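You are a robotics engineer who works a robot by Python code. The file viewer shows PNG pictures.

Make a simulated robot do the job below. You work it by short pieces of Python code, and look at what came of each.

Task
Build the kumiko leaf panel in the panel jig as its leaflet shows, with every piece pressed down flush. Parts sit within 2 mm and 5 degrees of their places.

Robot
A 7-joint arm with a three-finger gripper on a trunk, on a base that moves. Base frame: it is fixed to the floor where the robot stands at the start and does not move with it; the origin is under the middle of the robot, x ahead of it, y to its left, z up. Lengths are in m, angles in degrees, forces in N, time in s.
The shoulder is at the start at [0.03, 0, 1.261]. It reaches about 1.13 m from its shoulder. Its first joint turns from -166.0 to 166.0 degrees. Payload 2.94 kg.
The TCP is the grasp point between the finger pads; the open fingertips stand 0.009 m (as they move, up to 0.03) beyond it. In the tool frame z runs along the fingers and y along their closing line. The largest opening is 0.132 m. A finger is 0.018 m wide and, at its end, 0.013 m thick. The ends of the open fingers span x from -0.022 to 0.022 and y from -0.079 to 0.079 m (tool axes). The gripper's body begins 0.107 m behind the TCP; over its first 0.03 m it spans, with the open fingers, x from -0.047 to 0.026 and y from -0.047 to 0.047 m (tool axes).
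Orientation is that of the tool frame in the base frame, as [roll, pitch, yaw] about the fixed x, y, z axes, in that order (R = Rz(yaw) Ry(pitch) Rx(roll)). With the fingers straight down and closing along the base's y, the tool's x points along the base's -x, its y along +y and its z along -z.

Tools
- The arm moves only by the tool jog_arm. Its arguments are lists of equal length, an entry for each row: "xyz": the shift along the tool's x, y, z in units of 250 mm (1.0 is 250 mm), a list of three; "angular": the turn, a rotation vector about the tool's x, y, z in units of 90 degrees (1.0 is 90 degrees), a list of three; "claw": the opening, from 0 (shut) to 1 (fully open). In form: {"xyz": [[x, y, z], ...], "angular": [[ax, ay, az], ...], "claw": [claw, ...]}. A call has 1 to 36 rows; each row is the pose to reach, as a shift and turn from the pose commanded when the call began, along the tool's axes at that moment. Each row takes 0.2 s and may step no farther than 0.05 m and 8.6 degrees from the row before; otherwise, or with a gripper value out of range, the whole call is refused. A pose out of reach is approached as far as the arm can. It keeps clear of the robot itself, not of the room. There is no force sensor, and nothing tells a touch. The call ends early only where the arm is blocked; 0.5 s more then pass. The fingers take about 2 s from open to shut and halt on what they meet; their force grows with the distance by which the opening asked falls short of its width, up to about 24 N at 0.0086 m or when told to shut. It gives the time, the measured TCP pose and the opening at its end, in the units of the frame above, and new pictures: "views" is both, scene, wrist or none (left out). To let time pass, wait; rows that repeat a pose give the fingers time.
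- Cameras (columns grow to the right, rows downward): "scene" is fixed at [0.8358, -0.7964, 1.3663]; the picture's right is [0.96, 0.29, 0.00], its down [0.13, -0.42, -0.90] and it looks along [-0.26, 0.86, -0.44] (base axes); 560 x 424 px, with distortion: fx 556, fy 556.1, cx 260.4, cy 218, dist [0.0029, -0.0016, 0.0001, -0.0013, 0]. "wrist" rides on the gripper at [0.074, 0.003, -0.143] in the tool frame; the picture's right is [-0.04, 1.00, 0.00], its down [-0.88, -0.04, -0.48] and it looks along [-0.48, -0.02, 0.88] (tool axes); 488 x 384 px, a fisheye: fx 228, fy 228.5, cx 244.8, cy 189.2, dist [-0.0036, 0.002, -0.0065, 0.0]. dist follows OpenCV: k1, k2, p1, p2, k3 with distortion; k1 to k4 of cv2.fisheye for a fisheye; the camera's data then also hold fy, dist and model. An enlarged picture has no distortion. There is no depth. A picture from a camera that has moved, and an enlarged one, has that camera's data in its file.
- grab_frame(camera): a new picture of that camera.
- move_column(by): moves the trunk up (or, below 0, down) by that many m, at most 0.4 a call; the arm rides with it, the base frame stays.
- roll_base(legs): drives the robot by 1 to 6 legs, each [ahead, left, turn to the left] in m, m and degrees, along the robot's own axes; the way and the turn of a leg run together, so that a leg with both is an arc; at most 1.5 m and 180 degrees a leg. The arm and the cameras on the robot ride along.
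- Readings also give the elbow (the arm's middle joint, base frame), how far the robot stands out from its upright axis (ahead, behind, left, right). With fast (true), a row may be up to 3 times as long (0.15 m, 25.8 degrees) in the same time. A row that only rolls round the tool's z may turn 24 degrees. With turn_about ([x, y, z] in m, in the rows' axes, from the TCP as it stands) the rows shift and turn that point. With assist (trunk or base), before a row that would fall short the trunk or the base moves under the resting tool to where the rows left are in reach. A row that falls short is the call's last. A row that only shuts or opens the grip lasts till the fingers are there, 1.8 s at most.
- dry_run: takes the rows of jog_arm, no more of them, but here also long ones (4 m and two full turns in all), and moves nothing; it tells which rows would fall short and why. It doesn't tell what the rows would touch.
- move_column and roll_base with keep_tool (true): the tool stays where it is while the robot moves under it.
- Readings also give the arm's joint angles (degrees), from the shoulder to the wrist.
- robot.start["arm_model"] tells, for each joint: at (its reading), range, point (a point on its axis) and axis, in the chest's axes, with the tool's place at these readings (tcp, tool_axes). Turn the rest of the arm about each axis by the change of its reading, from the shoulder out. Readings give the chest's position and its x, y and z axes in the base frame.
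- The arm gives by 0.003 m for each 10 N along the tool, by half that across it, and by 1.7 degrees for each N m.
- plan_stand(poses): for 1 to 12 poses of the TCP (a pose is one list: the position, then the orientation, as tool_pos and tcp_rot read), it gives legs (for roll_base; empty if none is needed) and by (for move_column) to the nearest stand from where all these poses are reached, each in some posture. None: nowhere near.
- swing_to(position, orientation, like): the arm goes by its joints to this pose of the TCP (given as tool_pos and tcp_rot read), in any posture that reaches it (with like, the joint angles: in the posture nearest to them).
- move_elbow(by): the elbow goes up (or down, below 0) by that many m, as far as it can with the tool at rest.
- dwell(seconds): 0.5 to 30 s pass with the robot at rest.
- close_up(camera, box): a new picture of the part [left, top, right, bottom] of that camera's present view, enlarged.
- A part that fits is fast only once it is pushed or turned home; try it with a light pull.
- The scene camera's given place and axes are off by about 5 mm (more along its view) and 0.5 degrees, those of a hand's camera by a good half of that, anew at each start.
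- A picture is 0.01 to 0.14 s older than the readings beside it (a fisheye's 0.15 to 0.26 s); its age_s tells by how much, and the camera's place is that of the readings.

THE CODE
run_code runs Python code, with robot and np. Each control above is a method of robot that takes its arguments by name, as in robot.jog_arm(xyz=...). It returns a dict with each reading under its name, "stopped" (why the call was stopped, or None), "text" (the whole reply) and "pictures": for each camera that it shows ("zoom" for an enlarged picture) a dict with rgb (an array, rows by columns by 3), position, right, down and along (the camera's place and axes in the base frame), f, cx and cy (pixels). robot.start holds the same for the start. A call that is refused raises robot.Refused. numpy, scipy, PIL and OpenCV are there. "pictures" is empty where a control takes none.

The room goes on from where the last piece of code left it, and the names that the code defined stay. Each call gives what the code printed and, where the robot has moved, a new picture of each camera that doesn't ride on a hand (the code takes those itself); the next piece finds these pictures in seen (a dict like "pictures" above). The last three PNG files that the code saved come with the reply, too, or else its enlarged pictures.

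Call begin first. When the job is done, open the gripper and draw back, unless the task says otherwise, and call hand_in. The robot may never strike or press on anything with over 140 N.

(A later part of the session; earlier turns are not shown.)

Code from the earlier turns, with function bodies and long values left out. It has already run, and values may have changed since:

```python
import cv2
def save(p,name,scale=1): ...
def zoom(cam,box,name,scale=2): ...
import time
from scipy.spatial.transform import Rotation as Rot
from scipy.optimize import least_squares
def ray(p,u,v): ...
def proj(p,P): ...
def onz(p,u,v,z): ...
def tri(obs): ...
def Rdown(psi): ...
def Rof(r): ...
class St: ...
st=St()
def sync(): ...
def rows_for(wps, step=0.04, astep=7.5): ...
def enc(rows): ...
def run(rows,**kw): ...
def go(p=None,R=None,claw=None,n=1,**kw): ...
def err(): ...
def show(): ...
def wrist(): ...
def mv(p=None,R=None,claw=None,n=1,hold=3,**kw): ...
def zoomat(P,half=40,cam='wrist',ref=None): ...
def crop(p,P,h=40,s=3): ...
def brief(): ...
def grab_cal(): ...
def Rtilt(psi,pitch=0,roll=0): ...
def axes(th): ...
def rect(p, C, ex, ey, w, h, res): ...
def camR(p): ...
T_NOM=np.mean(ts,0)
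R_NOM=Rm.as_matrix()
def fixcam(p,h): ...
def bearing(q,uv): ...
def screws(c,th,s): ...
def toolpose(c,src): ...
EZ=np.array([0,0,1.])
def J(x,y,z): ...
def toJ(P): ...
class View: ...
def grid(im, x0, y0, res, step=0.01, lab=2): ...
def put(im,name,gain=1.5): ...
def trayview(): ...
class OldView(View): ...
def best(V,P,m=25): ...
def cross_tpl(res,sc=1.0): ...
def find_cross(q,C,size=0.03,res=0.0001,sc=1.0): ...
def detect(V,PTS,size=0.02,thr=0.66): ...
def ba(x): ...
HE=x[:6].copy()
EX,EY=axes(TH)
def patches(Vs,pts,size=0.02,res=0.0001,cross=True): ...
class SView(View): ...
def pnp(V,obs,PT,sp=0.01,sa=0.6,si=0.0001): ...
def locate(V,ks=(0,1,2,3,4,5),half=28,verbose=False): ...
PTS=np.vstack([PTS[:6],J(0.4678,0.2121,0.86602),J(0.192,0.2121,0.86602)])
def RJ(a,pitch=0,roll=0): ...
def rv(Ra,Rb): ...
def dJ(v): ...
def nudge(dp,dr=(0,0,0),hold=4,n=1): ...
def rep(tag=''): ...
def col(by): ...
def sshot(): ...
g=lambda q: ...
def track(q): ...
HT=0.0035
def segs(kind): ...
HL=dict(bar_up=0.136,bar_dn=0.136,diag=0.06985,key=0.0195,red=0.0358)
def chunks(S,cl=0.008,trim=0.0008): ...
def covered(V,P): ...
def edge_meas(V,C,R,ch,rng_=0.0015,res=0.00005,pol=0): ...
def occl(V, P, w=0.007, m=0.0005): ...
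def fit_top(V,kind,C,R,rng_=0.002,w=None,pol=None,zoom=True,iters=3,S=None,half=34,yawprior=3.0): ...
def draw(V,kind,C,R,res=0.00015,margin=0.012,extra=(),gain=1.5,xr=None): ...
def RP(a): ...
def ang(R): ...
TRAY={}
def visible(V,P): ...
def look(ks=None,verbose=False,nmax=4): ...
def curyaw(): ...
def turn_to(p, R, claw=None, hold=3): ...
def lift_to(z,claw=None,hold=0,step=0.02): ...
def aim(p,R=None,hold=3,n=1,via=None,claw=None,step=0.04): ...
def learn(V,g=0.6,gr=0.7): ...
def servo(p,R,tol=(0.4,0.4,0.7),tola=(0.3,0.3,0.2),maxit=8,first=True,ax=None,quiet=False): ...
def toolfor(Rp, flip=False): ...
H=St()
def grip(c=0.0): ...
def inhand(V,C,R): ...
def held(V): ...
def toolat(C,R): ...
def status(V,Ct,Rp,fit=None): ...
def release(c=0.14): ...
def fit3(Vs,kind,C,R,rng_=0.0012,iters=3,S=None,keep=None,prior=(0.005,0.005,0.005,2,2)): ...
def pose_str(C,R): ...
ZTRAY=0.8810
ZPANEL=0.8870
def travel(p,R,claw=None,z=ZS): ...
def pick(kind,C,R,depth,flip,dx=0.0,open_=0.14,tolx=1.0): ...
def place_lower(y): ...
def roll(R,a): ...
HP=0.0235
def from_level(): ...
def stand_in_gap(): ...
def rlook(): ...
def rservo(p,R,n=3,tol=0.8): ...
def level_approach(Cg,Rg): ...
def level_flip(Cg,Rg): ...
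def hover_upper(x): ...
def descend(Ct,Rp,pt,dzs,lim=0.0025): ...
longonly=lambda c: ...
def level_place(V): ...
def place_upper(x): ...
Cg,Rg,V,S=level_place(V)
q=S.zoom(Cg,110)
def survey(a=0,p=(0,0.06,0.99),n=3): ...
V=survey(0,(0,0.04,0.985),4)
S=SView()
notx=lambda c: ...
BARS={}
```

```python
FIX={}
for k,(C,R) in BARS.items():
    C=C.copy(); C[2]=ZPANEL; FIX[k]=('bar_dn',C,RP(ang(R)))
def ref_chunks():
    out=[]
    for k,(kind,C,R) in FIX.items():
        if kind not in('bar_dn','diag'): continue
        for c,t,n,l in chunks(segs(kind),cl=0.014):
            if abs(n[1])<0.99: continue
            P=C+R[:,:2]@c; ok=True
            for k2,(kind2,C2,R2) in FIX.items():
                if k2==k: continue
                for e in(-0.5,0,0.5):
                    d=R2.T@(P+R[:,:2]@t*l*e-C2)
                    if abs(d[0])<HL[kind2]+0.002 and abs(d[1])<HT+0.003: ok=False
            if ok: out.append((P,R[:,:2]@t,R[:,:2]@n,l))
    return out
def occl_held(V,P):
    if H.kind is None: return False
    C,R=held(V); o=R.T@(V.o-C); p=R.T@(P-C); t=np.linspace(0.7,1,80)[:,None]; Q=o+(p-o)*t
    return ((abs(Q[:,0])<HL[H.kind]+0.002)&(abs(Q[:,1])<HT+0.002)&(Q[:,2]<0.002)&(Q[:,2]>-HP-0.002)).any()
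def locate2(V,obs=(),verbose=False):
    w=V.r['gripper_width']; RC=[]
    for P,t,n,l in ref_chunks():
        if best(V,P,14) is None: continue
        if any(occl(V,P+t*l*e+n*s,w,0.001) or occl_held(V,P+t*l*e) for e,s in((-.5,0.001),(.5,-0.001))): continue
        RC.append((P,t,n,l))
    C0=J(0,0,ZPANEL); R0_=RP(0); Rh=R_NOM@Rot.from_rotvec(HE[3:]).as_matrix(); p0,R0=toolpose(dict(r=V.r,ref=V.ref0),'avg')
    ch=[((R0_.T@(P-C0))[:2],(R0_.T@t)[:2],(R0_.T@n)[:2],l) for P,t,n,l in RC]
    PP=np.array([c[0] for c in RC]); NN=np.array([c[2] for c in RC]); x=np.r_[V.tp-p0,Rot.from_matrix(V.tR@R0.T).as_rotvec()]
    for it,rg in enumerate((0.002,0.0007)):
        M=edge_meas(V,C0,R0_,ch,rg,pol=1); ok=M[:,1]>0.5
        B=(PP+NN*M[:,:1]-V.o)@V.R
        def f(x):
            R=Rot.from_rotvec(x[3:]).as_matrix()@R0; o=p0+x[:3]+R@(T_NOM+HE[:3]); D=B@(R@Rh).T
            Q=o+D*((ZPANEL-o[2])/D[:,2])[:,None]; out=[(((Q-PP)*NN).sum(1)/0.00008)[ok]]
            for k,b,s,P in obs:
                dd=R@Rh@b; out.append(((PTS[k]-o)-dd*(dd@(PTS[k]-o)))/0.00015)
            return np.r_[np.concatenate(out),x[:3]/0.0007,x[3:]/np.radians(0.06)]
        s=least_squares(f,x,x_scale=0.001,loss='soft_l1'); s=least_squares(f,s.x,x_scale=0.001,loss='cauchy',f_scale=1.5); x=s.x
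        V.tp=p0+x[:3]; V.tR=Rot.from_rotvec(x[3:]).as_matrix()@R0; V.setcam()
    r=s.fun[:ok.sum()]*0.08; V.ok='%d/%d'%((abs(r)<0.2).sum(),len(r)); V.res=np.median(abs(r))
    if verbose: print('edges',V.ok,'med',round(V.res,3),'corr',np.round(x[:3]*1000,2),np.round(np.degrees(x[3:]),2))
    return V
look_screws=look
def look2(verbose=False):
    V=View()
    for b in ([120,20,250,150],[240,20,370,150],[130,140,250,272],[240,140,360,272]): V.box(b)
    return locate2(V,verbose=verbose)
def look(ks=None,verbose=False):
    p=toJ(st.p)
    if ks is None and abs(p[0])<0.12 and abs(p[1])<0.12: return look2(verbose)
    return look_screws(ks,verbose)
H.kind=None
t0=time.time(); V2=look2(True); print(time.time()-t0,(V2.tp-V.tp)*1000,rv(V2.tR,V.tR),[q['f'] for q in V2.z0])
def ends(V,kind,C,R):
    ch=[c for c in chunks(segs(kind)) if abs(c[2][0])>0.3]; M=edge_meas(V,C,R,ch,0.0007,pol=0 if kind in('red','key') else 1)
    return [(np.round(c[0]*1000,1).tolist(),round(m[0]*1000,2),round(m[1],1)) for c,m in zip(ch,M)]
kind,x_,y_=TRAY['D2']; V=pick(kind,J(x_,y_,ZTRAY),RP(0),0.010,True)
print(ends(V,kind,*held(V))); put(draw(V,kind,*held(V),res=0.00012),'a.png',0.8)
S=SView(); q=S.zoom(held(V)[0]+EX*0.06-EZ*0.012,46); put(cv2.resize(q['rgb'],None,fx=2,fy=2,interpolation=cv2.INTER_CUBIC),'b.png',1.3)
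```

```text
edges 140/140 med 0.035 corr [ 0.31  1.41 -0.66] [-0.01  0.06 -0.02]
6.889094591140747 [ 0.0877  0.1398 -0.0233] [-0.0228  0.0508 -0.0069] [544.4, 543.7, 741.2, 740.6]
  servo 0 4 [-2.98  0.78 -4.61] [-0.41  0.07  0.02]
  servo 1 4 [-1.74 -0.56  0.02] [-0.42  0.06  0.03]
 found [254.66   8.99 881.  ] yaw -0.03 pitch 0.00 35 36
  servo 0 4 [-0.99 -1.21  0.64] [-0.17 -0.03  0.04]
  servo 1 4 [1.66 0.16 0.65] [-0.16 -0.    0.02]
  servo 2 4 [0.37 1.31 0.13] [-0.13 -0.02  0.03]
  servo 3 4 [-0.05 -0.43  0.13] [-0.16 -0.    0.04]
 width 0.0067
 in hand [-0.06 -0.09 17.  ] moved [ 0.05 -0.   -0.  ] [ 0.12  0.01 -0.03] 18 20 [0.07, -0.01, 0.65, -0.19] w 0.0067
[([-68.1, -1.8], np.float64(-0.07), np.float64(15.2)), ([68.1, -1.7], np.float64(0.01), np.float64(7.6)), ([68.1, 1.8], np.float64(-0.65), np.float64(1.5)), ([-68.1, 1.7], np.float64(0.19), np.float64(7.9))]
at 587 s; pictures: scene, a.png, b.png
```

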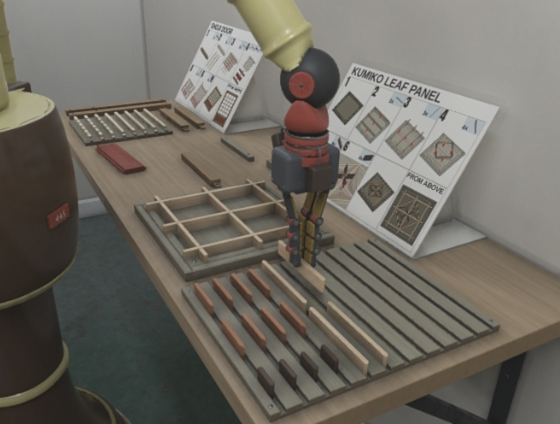

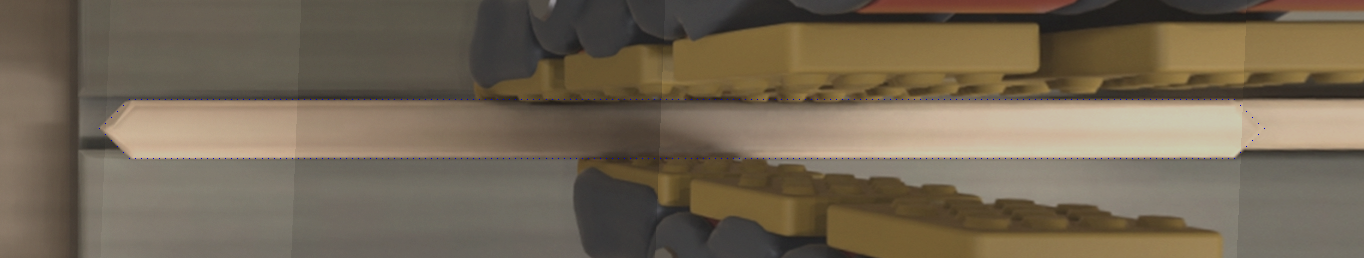

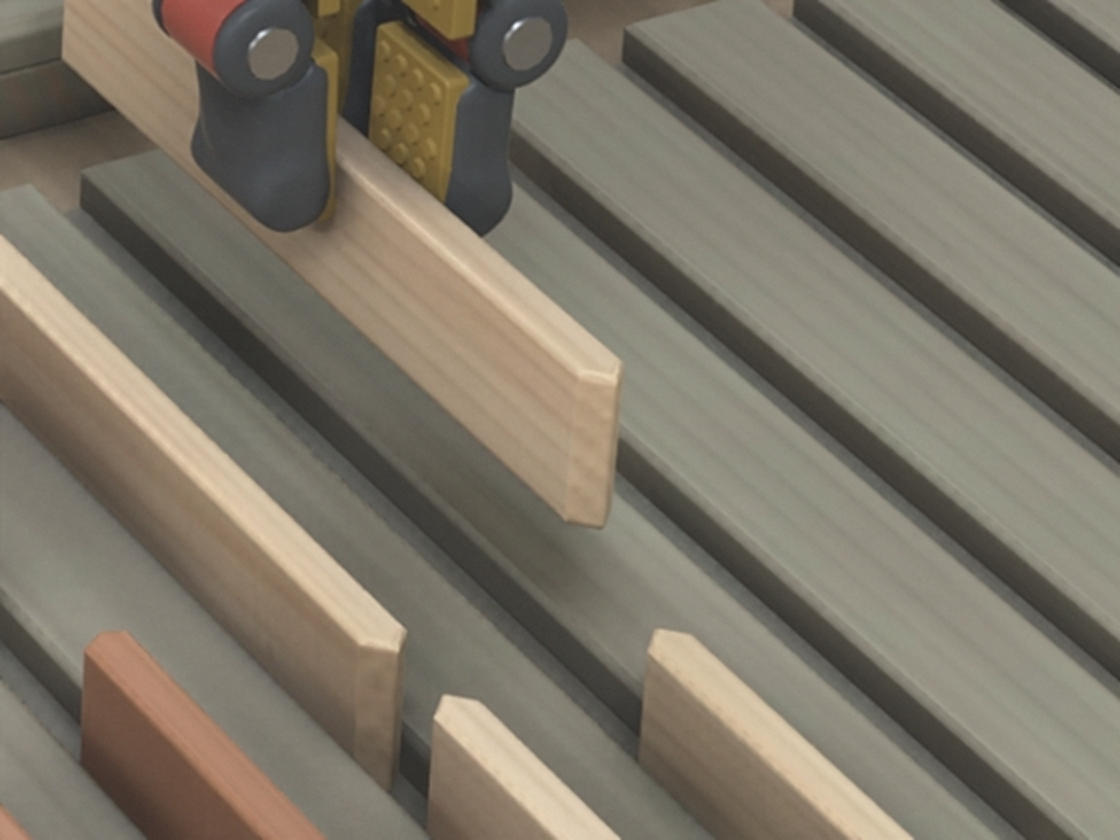

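```python
def face(k,side):
    kind,C,R=FIX[k]; n=R[:,1]*np.sign(R[:,1]@side); return C+n*HT,n
def meet(f1,f2):
    A=np.array([f1[1][:2],f2[1][:2]]); b=np.array([f1[1][:2]@f1[0][:2],f2[1][:2]@f2[0][:2]]); return np.r_[np.linalg.solve(A,b),ZPANEL]
def diag_target(sx,sy):
    A=meet(face(('x',0),sx*EX),face(('y',sy*0.106),-sy*EY)); B=meet(face(('x',sx*0.106),-sx*EX),face(('y',0),sy*EY))
    d=(A-B)*sy; a=np.degrees(np.arctan2(d@EY,d@EX)); print('cell diagonal',round(np.linalg.norm(d)*1000,2),round(a,2))
    return (A+B)/2,RP(a)
Ct,Rp=diag_target(-1,1); pt,Rt=toolat(Ct,Rp); travel(pt,Rt)
V=servo(pt+EZ*0.030,Rt,tol=(1,1,1.5),tola=(0.3,0.4,0.2),maxit=4)
V=servo(pt+EZ*0.0255,Rt,tol=(0.35,0.35,1.2),tola=(0.3,0.4,0.25),maxit=7)
V=descend(Ct,Rp,pt,(0.020,))
S=SView(); C,R,info=fit3([V,S],'diag',*held(V)); print(pose_str(*held(V)),'|',pose_str(C,R),info)
q=S.zoom(Ct,60); put(cv2.resize(q['rgb'],None,fx=1.6,fy=1.6,interpolation=cv2.INTER_CUBIC),'a.png',1.3)
```

```text
cell diagonal 140.17 44.91
  servo 0 91/91 [ 2.54 -0.77 -0.14] [ 0.24 -0.25  0.16]
  servo 1 91/91 [-0.14  1.38  0.76] [ 0.27 -0.17  0.15]
  servo 2 91/91 [0.08 1.29 0.26] [ 0.28 -0.16  0.15]
  servo 3 90/90 [-1.94  0.03  0.45] [ 0.27 -0.15  0.17]
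  servo 0 90/90 [ 0.45  0.4  -0.7 ] [-0.14  0.03  0.16]
  servo 1 88/88 [-0.43 -0.13 -0.48] [-0.14  0.03  0.16]
  servo 2 88/88 [-0.01  0.14  0.3 ] [-0.13  0.04  0.15]
tool-held err [ 1.38 -0.37 20.29] tilt/yaw [-0.12 -0.05 -0.07] load [-1.4  0.3 -0.3] scr 85/85
[-51.62  53.77 907.29] yaw 44.84 pitch 0.05 | [-50.83  54.46 906.91] yaw 44.91 pitch 1.34 {'n': 39, 'inl': 28}
at 599 s; pictures: scene, a.png
```

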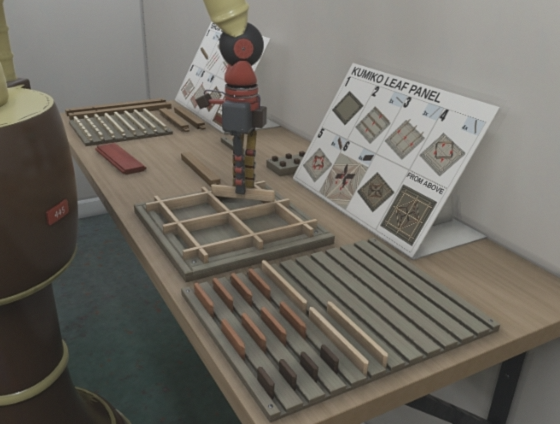

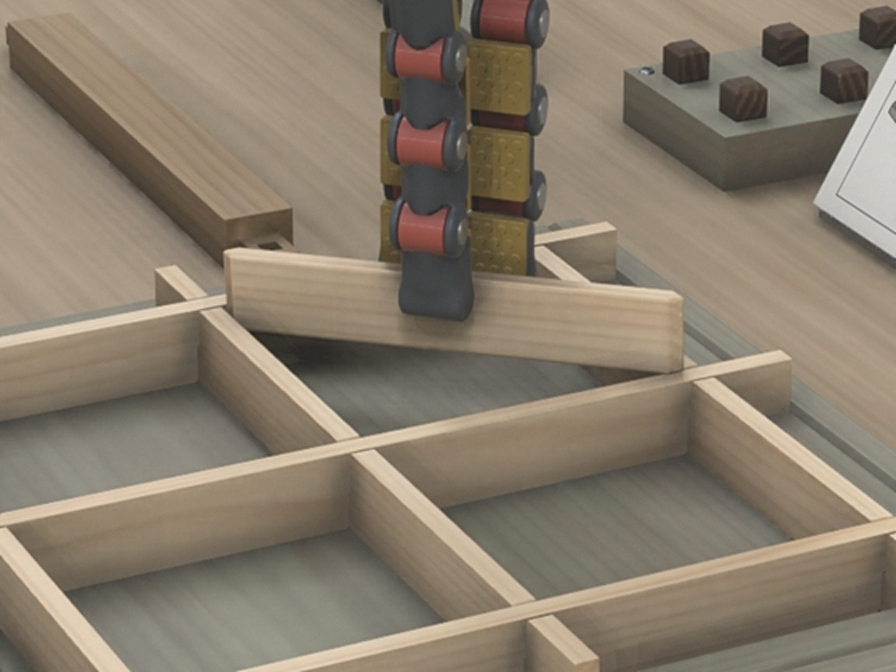

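```python
def pitched(R,a): return R@Rot.from_euler('y',-a,degrees=True).as_matrix()   # +a raises the part's +x end
C0,R0=held(V); C,R,info=fit3([V,S],'diag',C0,pitched(R0,2.5),rng_=0.001); print(pose_str(C,R),info,Rp.T@(C-Ct)*1000)
put(np.vstack([draw(V,'diag',C,R,res=0.00012,gain=1.1),draw(S,'diag',C,R,res=0.00012,gain=1.1)]),'a.png',1)
def side(S,kind,C,R,res=0.00012):
    sg=np.sign((S.o-C)@R[:,1]); P=C+R[:,1]*HT*sg-EZ*0.015; ex=np.cross(R[:,1],EZ); ex/=np.linalg.norm(ex)
    return grid(S.rect(P,ex,EZ,2*HL[kind]+0.024,0.05,res),0,P[2],res,0.002,5)
put(side(S,'diag',C,R),'b.png',1.3)
```

```text
[-51.84  53.49 907.48] yaw 44.96 pitch 2.34 {'n': 49, 'inl': 41} [ 1.0291 -0.4093 20.4777]
at 599 s; pictures: a.png, b.png
```

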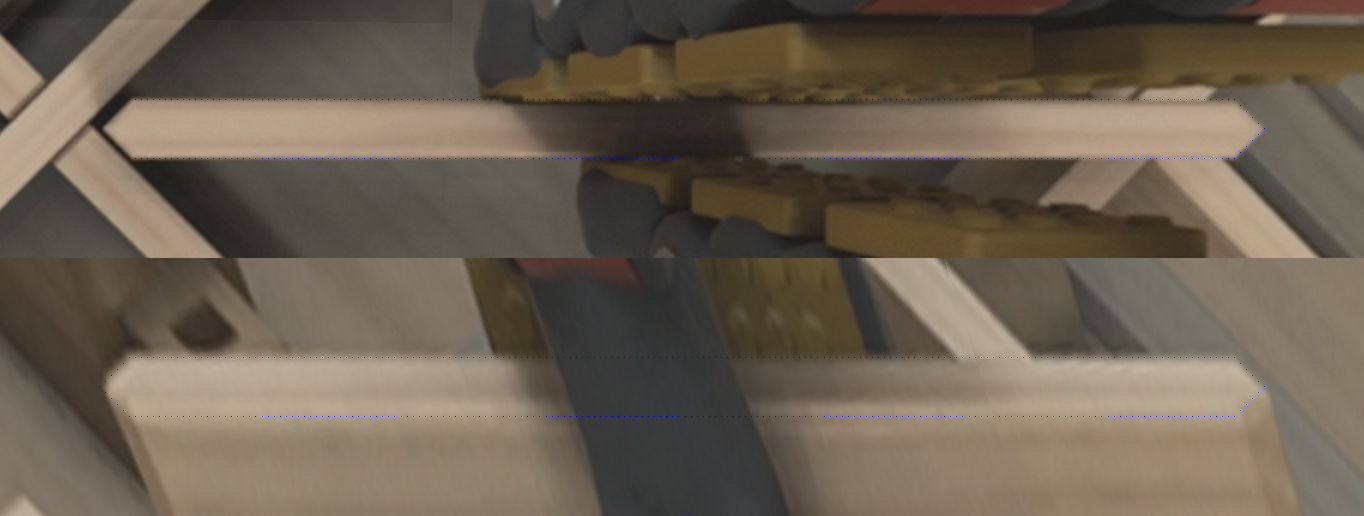

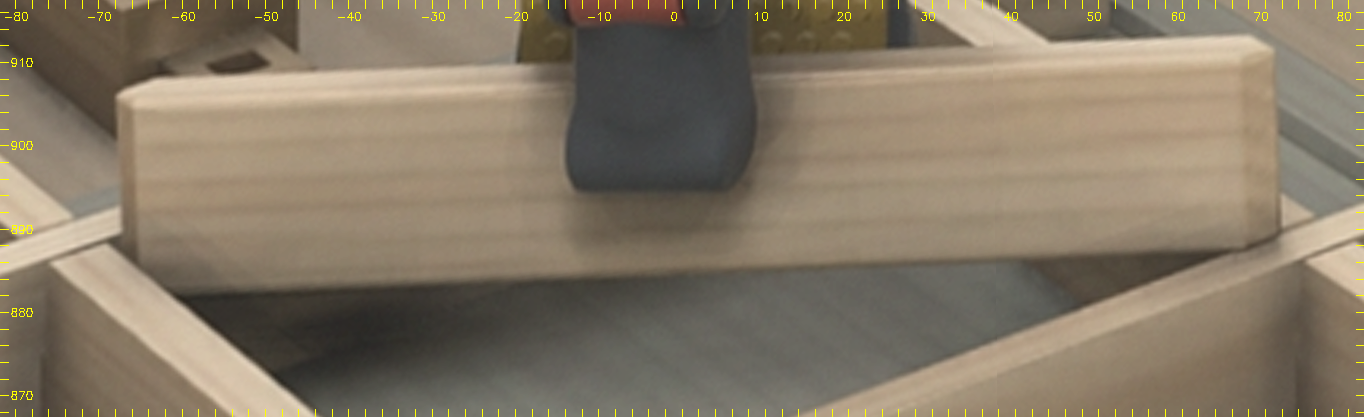

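```python
inhand(V,C,R)
def ppose(Ct,Rp,dz,pitch=0,dx=0,dy=0):
    R=pitched(Rp,pitch); B=Ct-EZ*HP+EZ*dz+Rp[:,0]*dx+Rp[:,1]*dy
    return B+R[:,2]*HP,R
def bstat(V,Ct,Rp,C=None,R=None):
    if C is None: C,R=held(V)
    L=HL[H.kind]; e=[Rp.T@(C+R@np.array([s*L,0,-HP])-Ct)*1000 for s in(-1,1)]
    e[0][0]+=L*1000; e[1][0]-=L*1000
    print('  feet -x',np.round(e[0],2),'+x',np.round(e[1],2),'load',np.round(Rp.T@(st.p-st.off-V.tp)*1000,1),V.ok)
    return e
bstat(V,Ct,Rp); learn(V,0.5,0)
p,Rt=toolat(*ppose(Ct,Rp,0.0212,2.34,-0.0005)); aim(p,n=2); V=look(); e=bstat(V,Ct,Rp)
```

```text
feet -x [ 2.05 -0.53 -5.86] +x [ 1.93 -0.4  -0.15] load [-1.4  0.3 -0.3] 85/85
  feet -x [-0.43  0.15 -5.38] +x [-0.5  -0.03 -0.86] load [-0.4 -0.2  0.8] 85/85
at 600 s; pictures: scene, 2495_zoom.png, 2496_zoom.png, 2497_zoom.png
```

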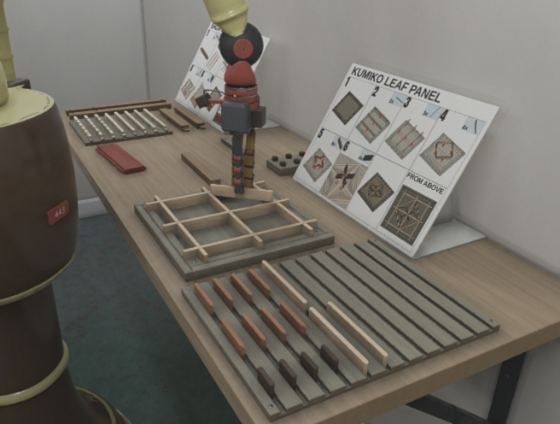

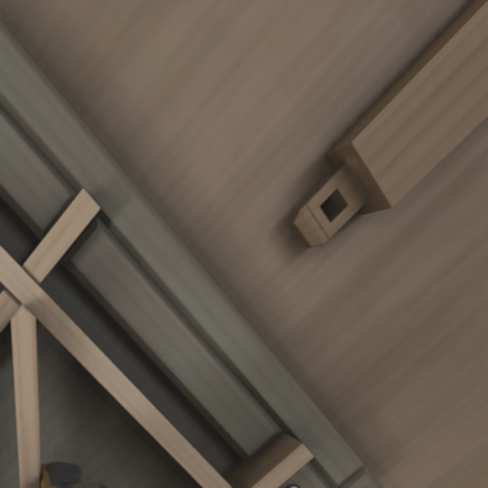

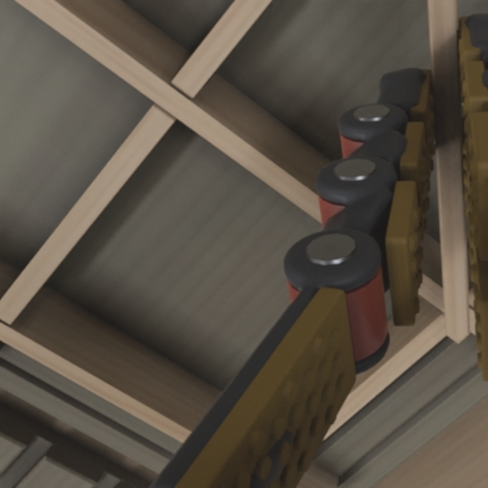

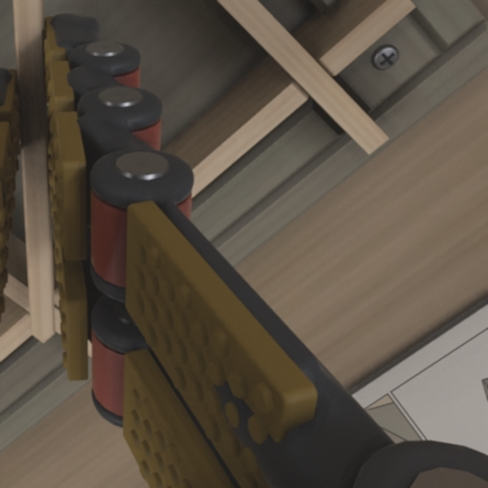

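```python
p,Rt=toolat(*ppose(Ct,Rp,0.018,0,-0.0003)); aim(p,Rt,n=4); V=look(); e=bstat(V,Ct,Rp)
S=SView(); C,R,info=fit3([V,S],'diag',*held(V)); print(pose_str(C,R),info); e=bstat(V,Ct,Rp,C,R)
assert e[0][2]<-3 and e[1][2]<-3
for dz in (0.009,-0.001):
    p,Rt=toolat(*ppose(Ct,Rp,dz,0,0)); aim(p,n=4); V=look(); e=bstat(V,Ct,Rp)
S=SView(); C,R,info=fit3([V,S],'diag',*held(V)); print(pose_str(C,R),info)
q=S.zoom(Ct,60); put(cv2.resize(q['rgb'],None,fx=1.6,fy=1.6,interpolation=cv2.INTER_CUBIC),'a.png',1.3)
```

```text
feet -x [-0.13  0.38 -6.66] +x [-0.13  0.36 -6.99] load [-0.3 -0.3  1.3] 84/84
[-53.46  52.95 904.05] yaw 44.90 pitch 0.07 {'n': 49, 'inl': 41}
  feet -x [-0.47  0.39 -6.54] +x [-0.47  0.37 -6.37] load [-0.3 -0.3  1.3] 84/84
  feet -x [ -0.06  -0.35 -16.79] +x [ -0.06  -0.01 -16.87] load [0.  0.3 2.3] 71/75
  feet -x [  0.2   -0.02 -23.8 ] +x [  0.2    0.18 -24.04] load [-0.3 -0.  -0.6] 70/71
[-52.38  53.6  886.86] yaw 45.00 pitch -0.01 {'n': 49, 'inl': 34}
at 605 s; pictures: scene, a.png
```

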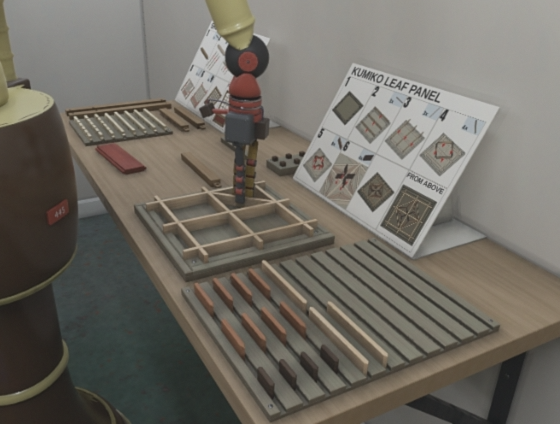

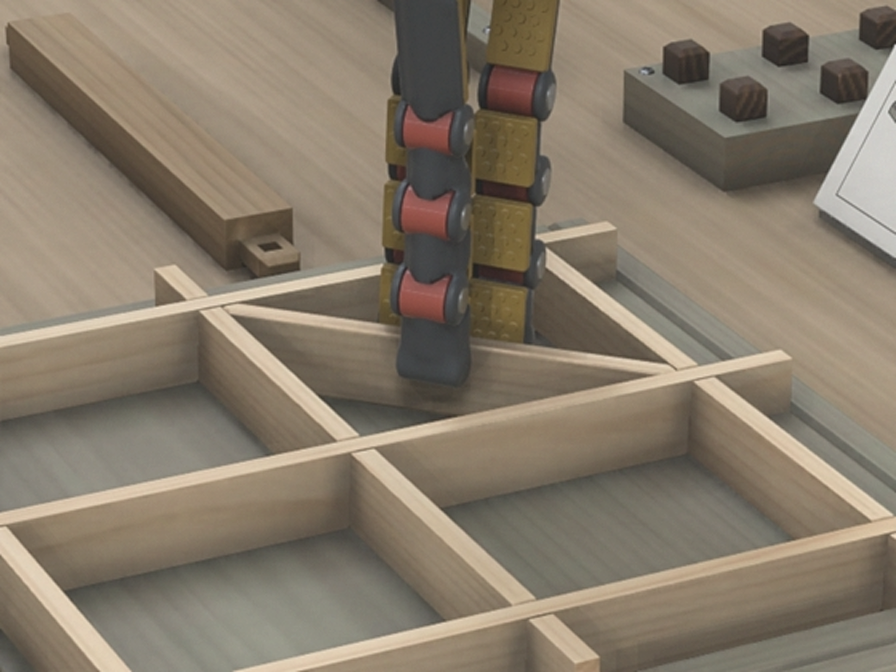

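```python
def letgo(name,Ct,Rp,c=0.11):
    release(c); FIX[name]=(H.kind,Ct,Rp); H.kind=None; lift_to(0.93,step=0.01)
letgo('D-+',Ct,Rp)
def place_diag(sx,sy):
    Ct,Rp=diag_target(sx,sy); PI=2.5
    p,Rt=toolat(*ppose(Ct,Rp,HP+0.008,PI,0.002)); travel(p,Rt)
    V=servo(p,Rt,tol=(1.0,0.8,1.2),tola=(0.4,0.4,0.25),maxit=4)
    p,Rt=toolat(*ppose(Ct,Rp,HP+0.0002,PI,0.002)); aim(p,n=3); V=look(); e=bstat(V,Ct,Rp); learn(V,0.4,0)
    dx,dy=-0.0005,0
    for i in range(5):
        p,Rt=toolat(*ppose(Ct,Rp,HP+0.0002,PI,dx,dy)); aim(p,n=2); V=look(); e=bstat(V,Ct,Rp)
        if e[0][0]<0.15 and abs(e[1][1])<0.6: break
        if e[0][0]>=0.15: dx-=e[0][0]/1000+0.0002
        if abs(e[1][1])>=0.6: dy-=0.7*e[1][1]/1000
    p,Rt=toolat(*ppose(Ct,Rp,HP-0.004,0,dx+0.0001,dy)); aim(p,Rt,n=4); V=look(); e=bstat(V,Ct,Rp)
    S=SView(); C,R,info=fit3([V,S],'diag',*held(V),rng_=0.002); print(pose_str(C,R),info); e=bstat(V,Ct,Rp,C,R)
    q=S.zoom(Ct,60); put(cv2.resize(q['rgb'],None,fx=1.6,fy=1.6,interpolation=cv2.INTER_CUBIC),'a.png',1.3)
    assert e[0][2]<-2 and e[1][2]<-2 and abs(e[0][2]-e[1][2])<1.6
    for dz in (0.010,-0.001):
        p,Rt=toolat(*ppose(Ct,Rp,dz,0,0)); aim(p,n=4); V=look(); e=bstat(V,Ct,Rp)
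        assert (e[0][2]+e[1][2])/2000<dz-HP+0.004
    S=SView(); C,R,info=fit3([V,S],'diag',*held(V)); print(pose_str(C,R),info)
    q=S.zoom(Ct,60); put(cv2.resize(q['rgb'],None,fx=1.6,fy=1.6,interpolation=cv2.INTER_CUBIC),'b.png',1.3)
    return Ct,Rp
kind,x_,y_=TRAY['D3']; V=pick(kind,J(x_,y_,ZTRAY),RP(0),0.010,True,tolx=1.5)
Ct,Rp=place_diag(1,-1)
```

```text
servo 0 2 [-1.03  0.39  2.34] [ 0.23  0.15 -0.08]
  servo 1 2 [ 0.71  0.79 -1.14] [ 0.26  0.15 -0.07]
 found [404.08   9.22 881.  ] yaw -0.07 pitch 0.00 34 36
  servo 0 2 [ 0.79 -1.4  -1.47] [-0.14  0.11 -0.19]
  servo 1 2 [-0.09  0.87 -1.09] [-0.13  0.12 -0.17]
  servo 2 2 [ 0.34  0.81 -0.33] [-0.14  0.17 -0.18]
  servo 3 2 [-0.4   0.9  -0.66] [-0.14  0.1  -0.18]
 width 0.0072
 in hand [-0.51  0.02 17.23] moved [0.07 0.01 0.  ] [ 0.03 -0.16 -0.06] 21 22 [-0.25, -0.01, 0.03, 0.1] w 0.0072
cell diagonal 140.12 45.01
  servo 0 74/92 [-0.55 -1.32  0.05] [0.09 0.26 0.19]
  servo 1 73/92 [-0.24 -0.11  0.18] [0.08 0.27 0.2 ]
  feet -x [ 2.37  0.13 -3.07] +x [ 2.26 -0.38  2.39] load [-0.5  0.1  0.5] 72/86
  feet -x [ 0.75 -0.6  -2.99] +x [ 0.62 -0.94  3.02] load [-1.2  0.7  0.2] 65/88
  feet -x [-0.63  0.42 -3.27] +x [-0.74  0.36  2.19] load [-1.   0.5  0.7] 67/88
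  feet -x [-0.45  0.76 -5.22] +x [-0.46  1.75 -4.51] load [-0.7 -0.6  0.9] 63/87
[ 51.46 -53.45 906.26] yaw 45.53 pitch 0.34 {'n': 52, 'inl': 32}
  feet -x [-1.31  0.55 -4.66] +x [-1.32  1.83 -3.82] load [-0.7 -0.6  0.9] 63/87
  feet -x [ -0.49   0.57 -14.21] +x [ -0.49   1.12 -13.8 ] load [ 0.6 -0.8  0.5] 76/77
  feet -x [  0.01   0.57 -23.8 ] +x [  0.01   0.83 -23.68] load [ 0.  -0.7 -0.8] 60/70
[ 53.05 -52.72 887.02] yaw 45.16 pitch 0.04 {'n': 52, 'inl': 35}
at 637 s; pictures: scene, a.png, b.png
```

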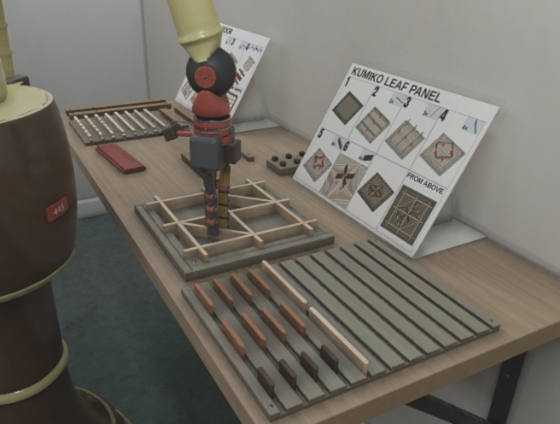

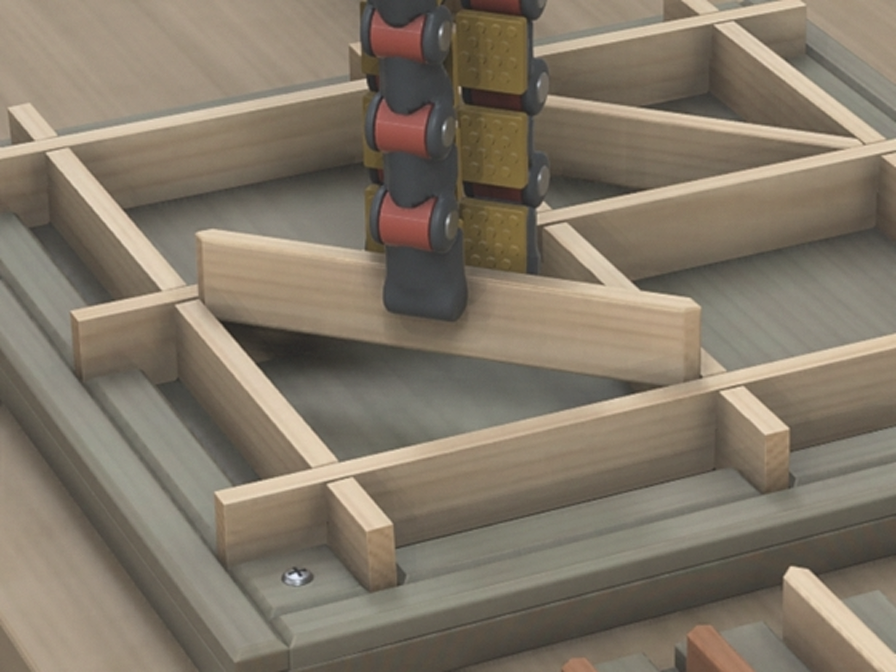

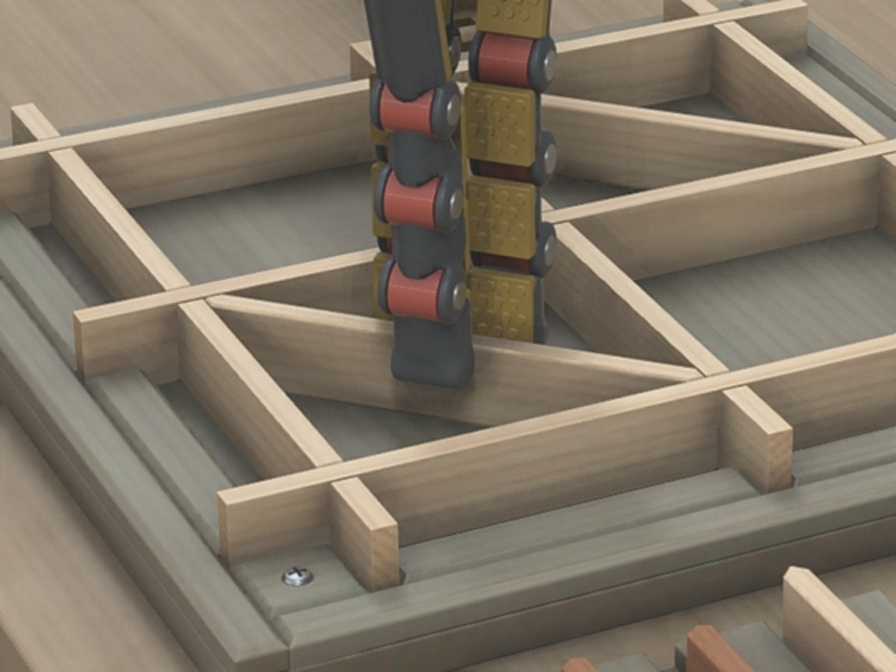

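```python
letgo('D+-',Ct,Rp)
def free_chunk(k,kind,C,R):
    def keep(c):
        P=C+R[:,:2]@c[0]
        for k2,(kind2,C2,R2) in FIX.items():
            if k2==k: continue
            for e in(-0.5,0,0.5):
                d=R2.T@(P+R[:,:2]@c[1]*c[3]*e-C2)
                if abs(d[0])<HL[kind2]+0.001 and abs(d[1])<HT+0.0012: return False
        return True
    return keep
def resurvey(img='a.png',a=None,p=(0,0.03,1.0),scene=True,names=None,verbose=True):
    a=0 if a is None else a
    travel(J(*p),RJ(a),0.14 if False else 1.0,z=p[2]); mv(hold=4); V=look(ks=(0,1,2,3)); learn(V,1,1)
    g=np.linspace(-0.085,0.085,3); V.cover([J(x,y,ZPANEL) for x in g for y in g],42)
    Vs=[V]+([SView()] if scene else [])
    for k in (names or list(FIX)):
        kind,C,R=FIX[k]
        C2,R2,info=fit3(Vs,kind,C,R,keep=free_chunk(k,kind,C,R),prior=(0.001,0.005,0.005 if scene else 1e-5,2,2 if scene else 0.001))
        if verbose: print(' ',k,pose_str(C2,R2),info['inl'],info['n'])
        C2=C2.copy(); C2[2]=ZPANEL; FIX[k]=(kind,C2,RP(ang(R2)))
    put(grid(V.rect(J(0,0,ZPANEL),EX,EY,0.24,0.24,0.00022),0,0,0.00022),img,1.3)
    return V
V=resurvey('c.png',scene=False)
kind,x_,y_=TRAY['D0']; V=pick(kind,J(x_,y_,ZTRAY),RP(0),0.010,True,tolx=1.5)
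Ct,Rp=place_diag(1,1)
```

```text
('y', -0.106) [  -0.33 -106.14  887.  ] yaw 0.07 pitch 0.00 57 57
  ('y', 0) [ -0.04   0.11 887.  ] yaw 0.07 pitch 0.00 57 58
  ('y', 0.106) [  0.1  106.17 887.  ] yaw 0.02 pitch 0.00 45 45
  ('x', -0.106) [-106.23    0.14  887.  ] yaw 89.93 pitch 0.00 37 38
  ('x', 0) [ -0.14   0.23 887.  ] yaw 89.91 pitch 0.00 55 55
  ('x', 0.106) [106.22   0.22 887.  ] yaw 89.90 pitch 0.00 45 45
  D-+ [-52.84  53.03 887.  ] yaw 44.92 pitch -0.00 28 28
  D+- [ 52.65 -52.58 887.  ] yaw 44.87 pitch 0.00 23 29
  servo 0 4 [-0.51 -1.02  0.11] [ 0.22  0.3  -0.3 ]
 found [254.68 -23.02 881.  ] yaw -0.04 pitch 0.00 35 36
  servo 0 4 [-1.42  2.08 -0.85] [ 0.05 -0.36  0.2 ]
  servo 1 4 [ 0.7   0.58 -0.73] [ 0.05 -0.37  0.19]
  servo 2 4 [ 0.63  0.64 -0.1 ] [ 0.05 -0.36  0.18]
 width 0.007
 in hand [-0.43 -0.02 16.05] moved [ 0.54 -0.04 -0.  ] [-0.08  0.35 -0.08] 19 21 [-0.04, -0.44, -0.66, -0.01] w 0.007
cell diagonal 140.1 135.08
  servo 0 106/107 [-1.66  3.06 -0.13] [-0.17  0.06 -0.21]
  servo 1 107/107 [0.68 0.02 0.16] [-0.15  0.07 -0.22]
  feet -x [ 1.72 -0.56 -3.28] +x [ 1.59 -0.06  2.66] load [0.3 0.4 0.5] 98/102
  feet -x [-0.41  0.04 -3.6 ] +x [-0.53  0.18  2.4 ] load [-0.1 -0.   0.8] 100/103
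  feet -x [-0.63  0.07 -4.81] +x [-0.63 -0.56 -4.87] load [0.2 0.3 0.8] 88/100
[ 53.51  53.33 905.96] yaw 134.79 pitch -0.07 {'n': 45, 'inl': 31}
  feet -x [-0.21  0.04 -4.45] +x [-0.22 -0.65 -4.63] load [0.2 0.3 0.8] 88/100
  feet -x [ -0.11   0.07 -13.81] +x [ -0.11  -0.26 -14.14] load [0.  0.1 0.5] 81/95
  feet -x [  0.21  -0.19 -23.94] +x [  0.21  -0.37 -24.43] load [-0.3  0.4 -0.3] 64/89
[ 52.88  54.08 886.19] yaw 135.23 pitch -0.23 {'n': 44, 'inl': 37}
at 670 s; pictures: scene, c.png, a.png, b.png
```

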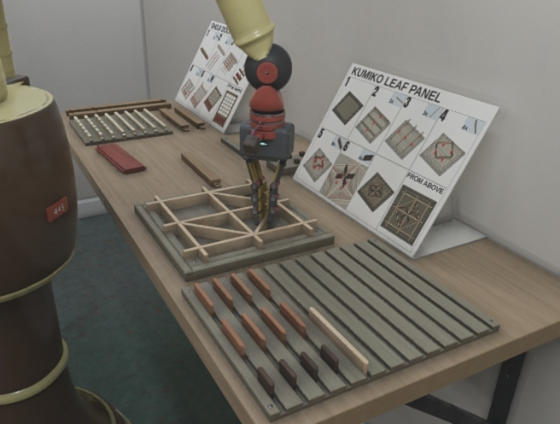

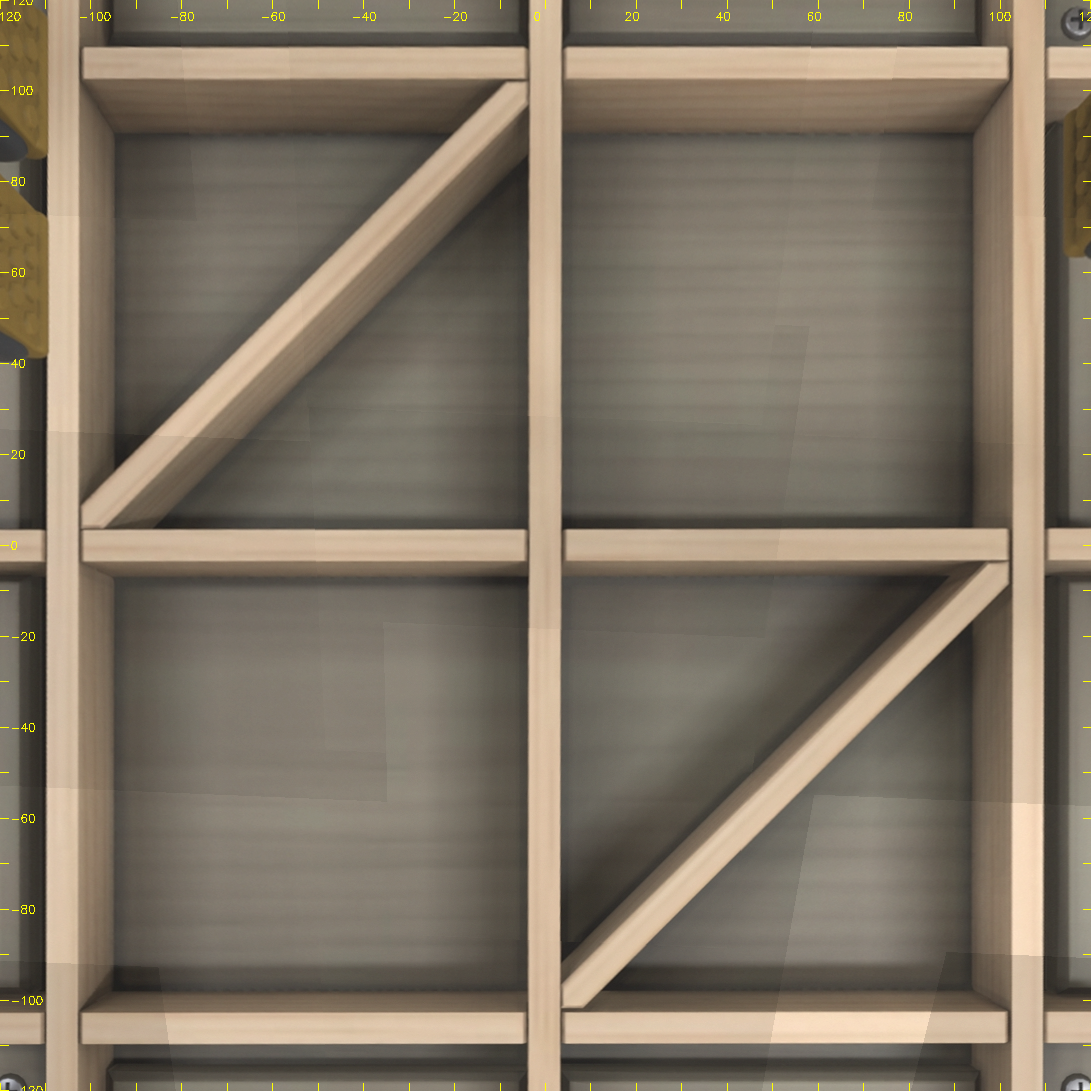

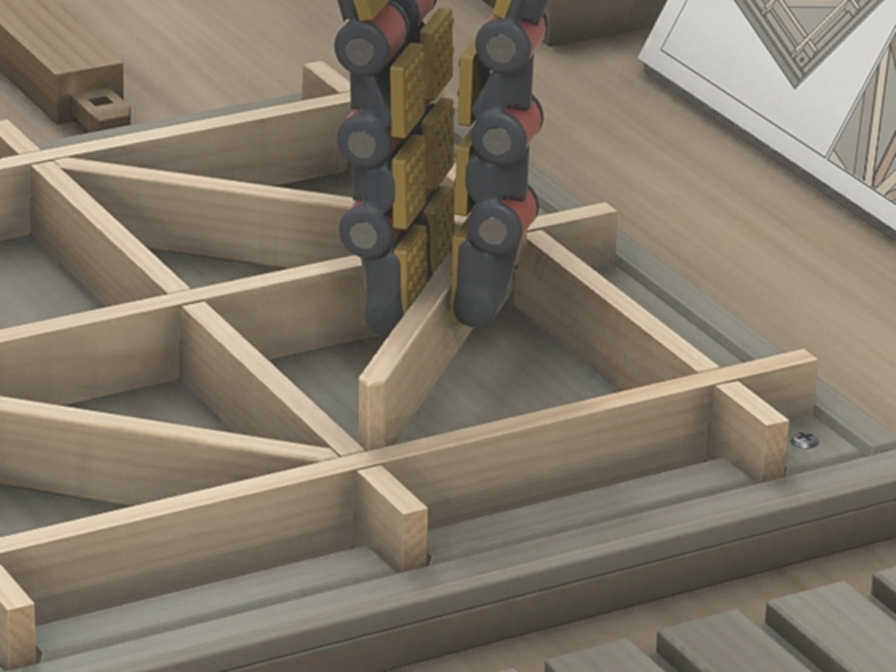

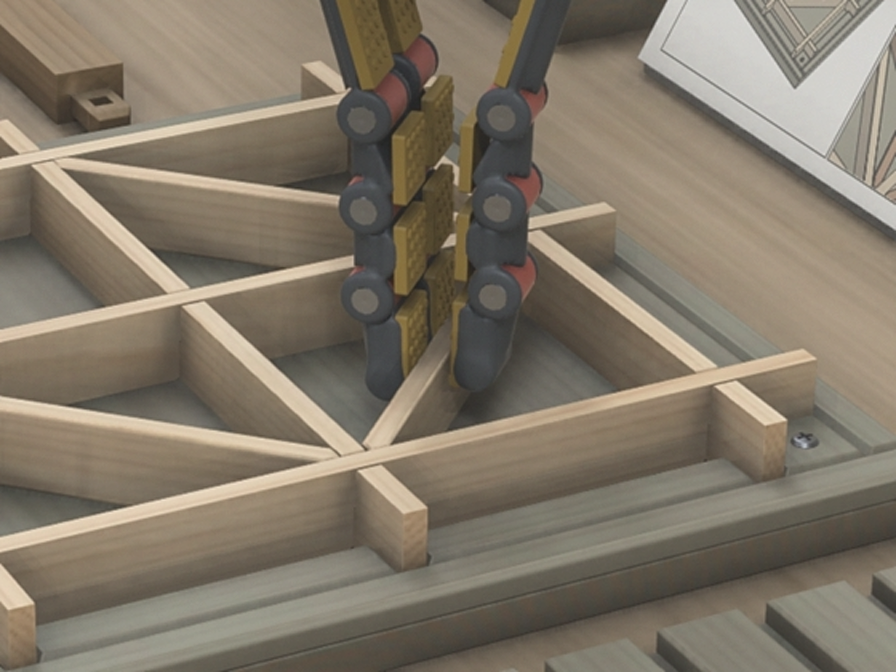

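```python
letgo('D++',Ct,Rp)
V=resurvey('c.png',scene=False)
kind,x_,y_=TRAY['D1']; V=pick(kind,J(x_,y_,ZTRAY),RP(0),0.010,True,tolx=1.5)
Ct,Rp=place_diag(-1,-1)
```

```text
('y', -0.106) [   0.31 -106.05  887.  ] yaw -0.03 pitch -0.00 57 57
  ('y', 0) [  0.1    0.15 887.  ] yaw -0.02 pitch 0.00 57 58
  ('y', 0.106) [  0.1  106.49 887.  ] yaw 0.01 pitch -0.00 42 42
  ('x', -0.106) [-106.08    0.36  887.  ] yaw 90.08 pitch 0.00 38 38
  ('x', 0) [  0.02   0.35 887.  ] yaw 90.14 pitch 0.00 53 53
  ('x', 0.106) [106.45   0.24 887.  ] yaw 90.08 pitch 0.00 45 45
  D-+ [-52.83  53.02 887.  ] yaw 45.06 pitch 0.00 28 28
  D+- [ 53.01 -52.95 887.  ] yaw 45.06 pitch 0.00 24 30
  D++ [ 53.39  53.47 887.  ] yaw 135.58 pitch -0.00 28 28
  servo 0 2 [-1.09  0.18 -0.57] [-0.05  0.08  0.  ]
 found [404.27 -23.08 881.  ] yaw 0.00 pitch 0.00 34 36
  servo 0 2 [ 0.22 -0.53 -1.05] [-0.06  0.09  0.04]
  servo 1 2 [-0.28  0.97  0.72] [-0.03  0.01  0.04]
  servo 2 2 [ 0.37  0.27 -0.56] [-0.03  0.04  0.04]
 width 0.0068
 in hand [ 0.05 -0.   17.41] moved [-0.05  0.08 -0.  ] [ 0.01 -0.11 -0.02] 19 20 [0.04, -0.05, 0.08, -0.42] w 0.0068
cell diagonal 140.42 135.03
  servo 0 113/115 [-3.12  2.86 -2.04] [0.06 0.06 0.15]
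  servo 1 110/111 [0.42 0.01 1.02] [-0.03  0.09  0.15]
  feet -x [ 1.92 -0.68 -4.34] +x [ 1.79 -1.05  1.57] load [0.1 0.9 1.6] 105/106
  feet -x [-0.37  0.08 -4.84] +x [-0.52 -0.34  1.63] load [0.1 0.1 1.8] 80/109
  feet -x [-0.7  -0.05 -5.32] +x [-0.7  -0.7  -6.23] load [0.  0.4 1.8] 77/108
[-51.98 -53.08 905.25] yaw 134.87 pitch -0.36 {'n': 47, 'inl': 29}
  feet -x [-0.91 -0.31 -4.81] +x [-0.91 -0.71 -5.69] load [0.  0.4 1.8] 77/108
  feet -x [ -0.32  -0.02 -14.92] +x [ -0.32  -0.23 -15.53] load [0.1 0.1 1.7] 69/100
  feet -x [ -0.62   0.17 -24.02] +x [ -0.62  -0.25 -24.09] load [ 0.6  0.  -0.4] 74/89
[-53.07 -52.49 886.53] yaw 134.88 pitch -0.09 {'n': 48, 'inl': 37}
at 704 s; pictures: scene, c.png, a.png, b.png
```

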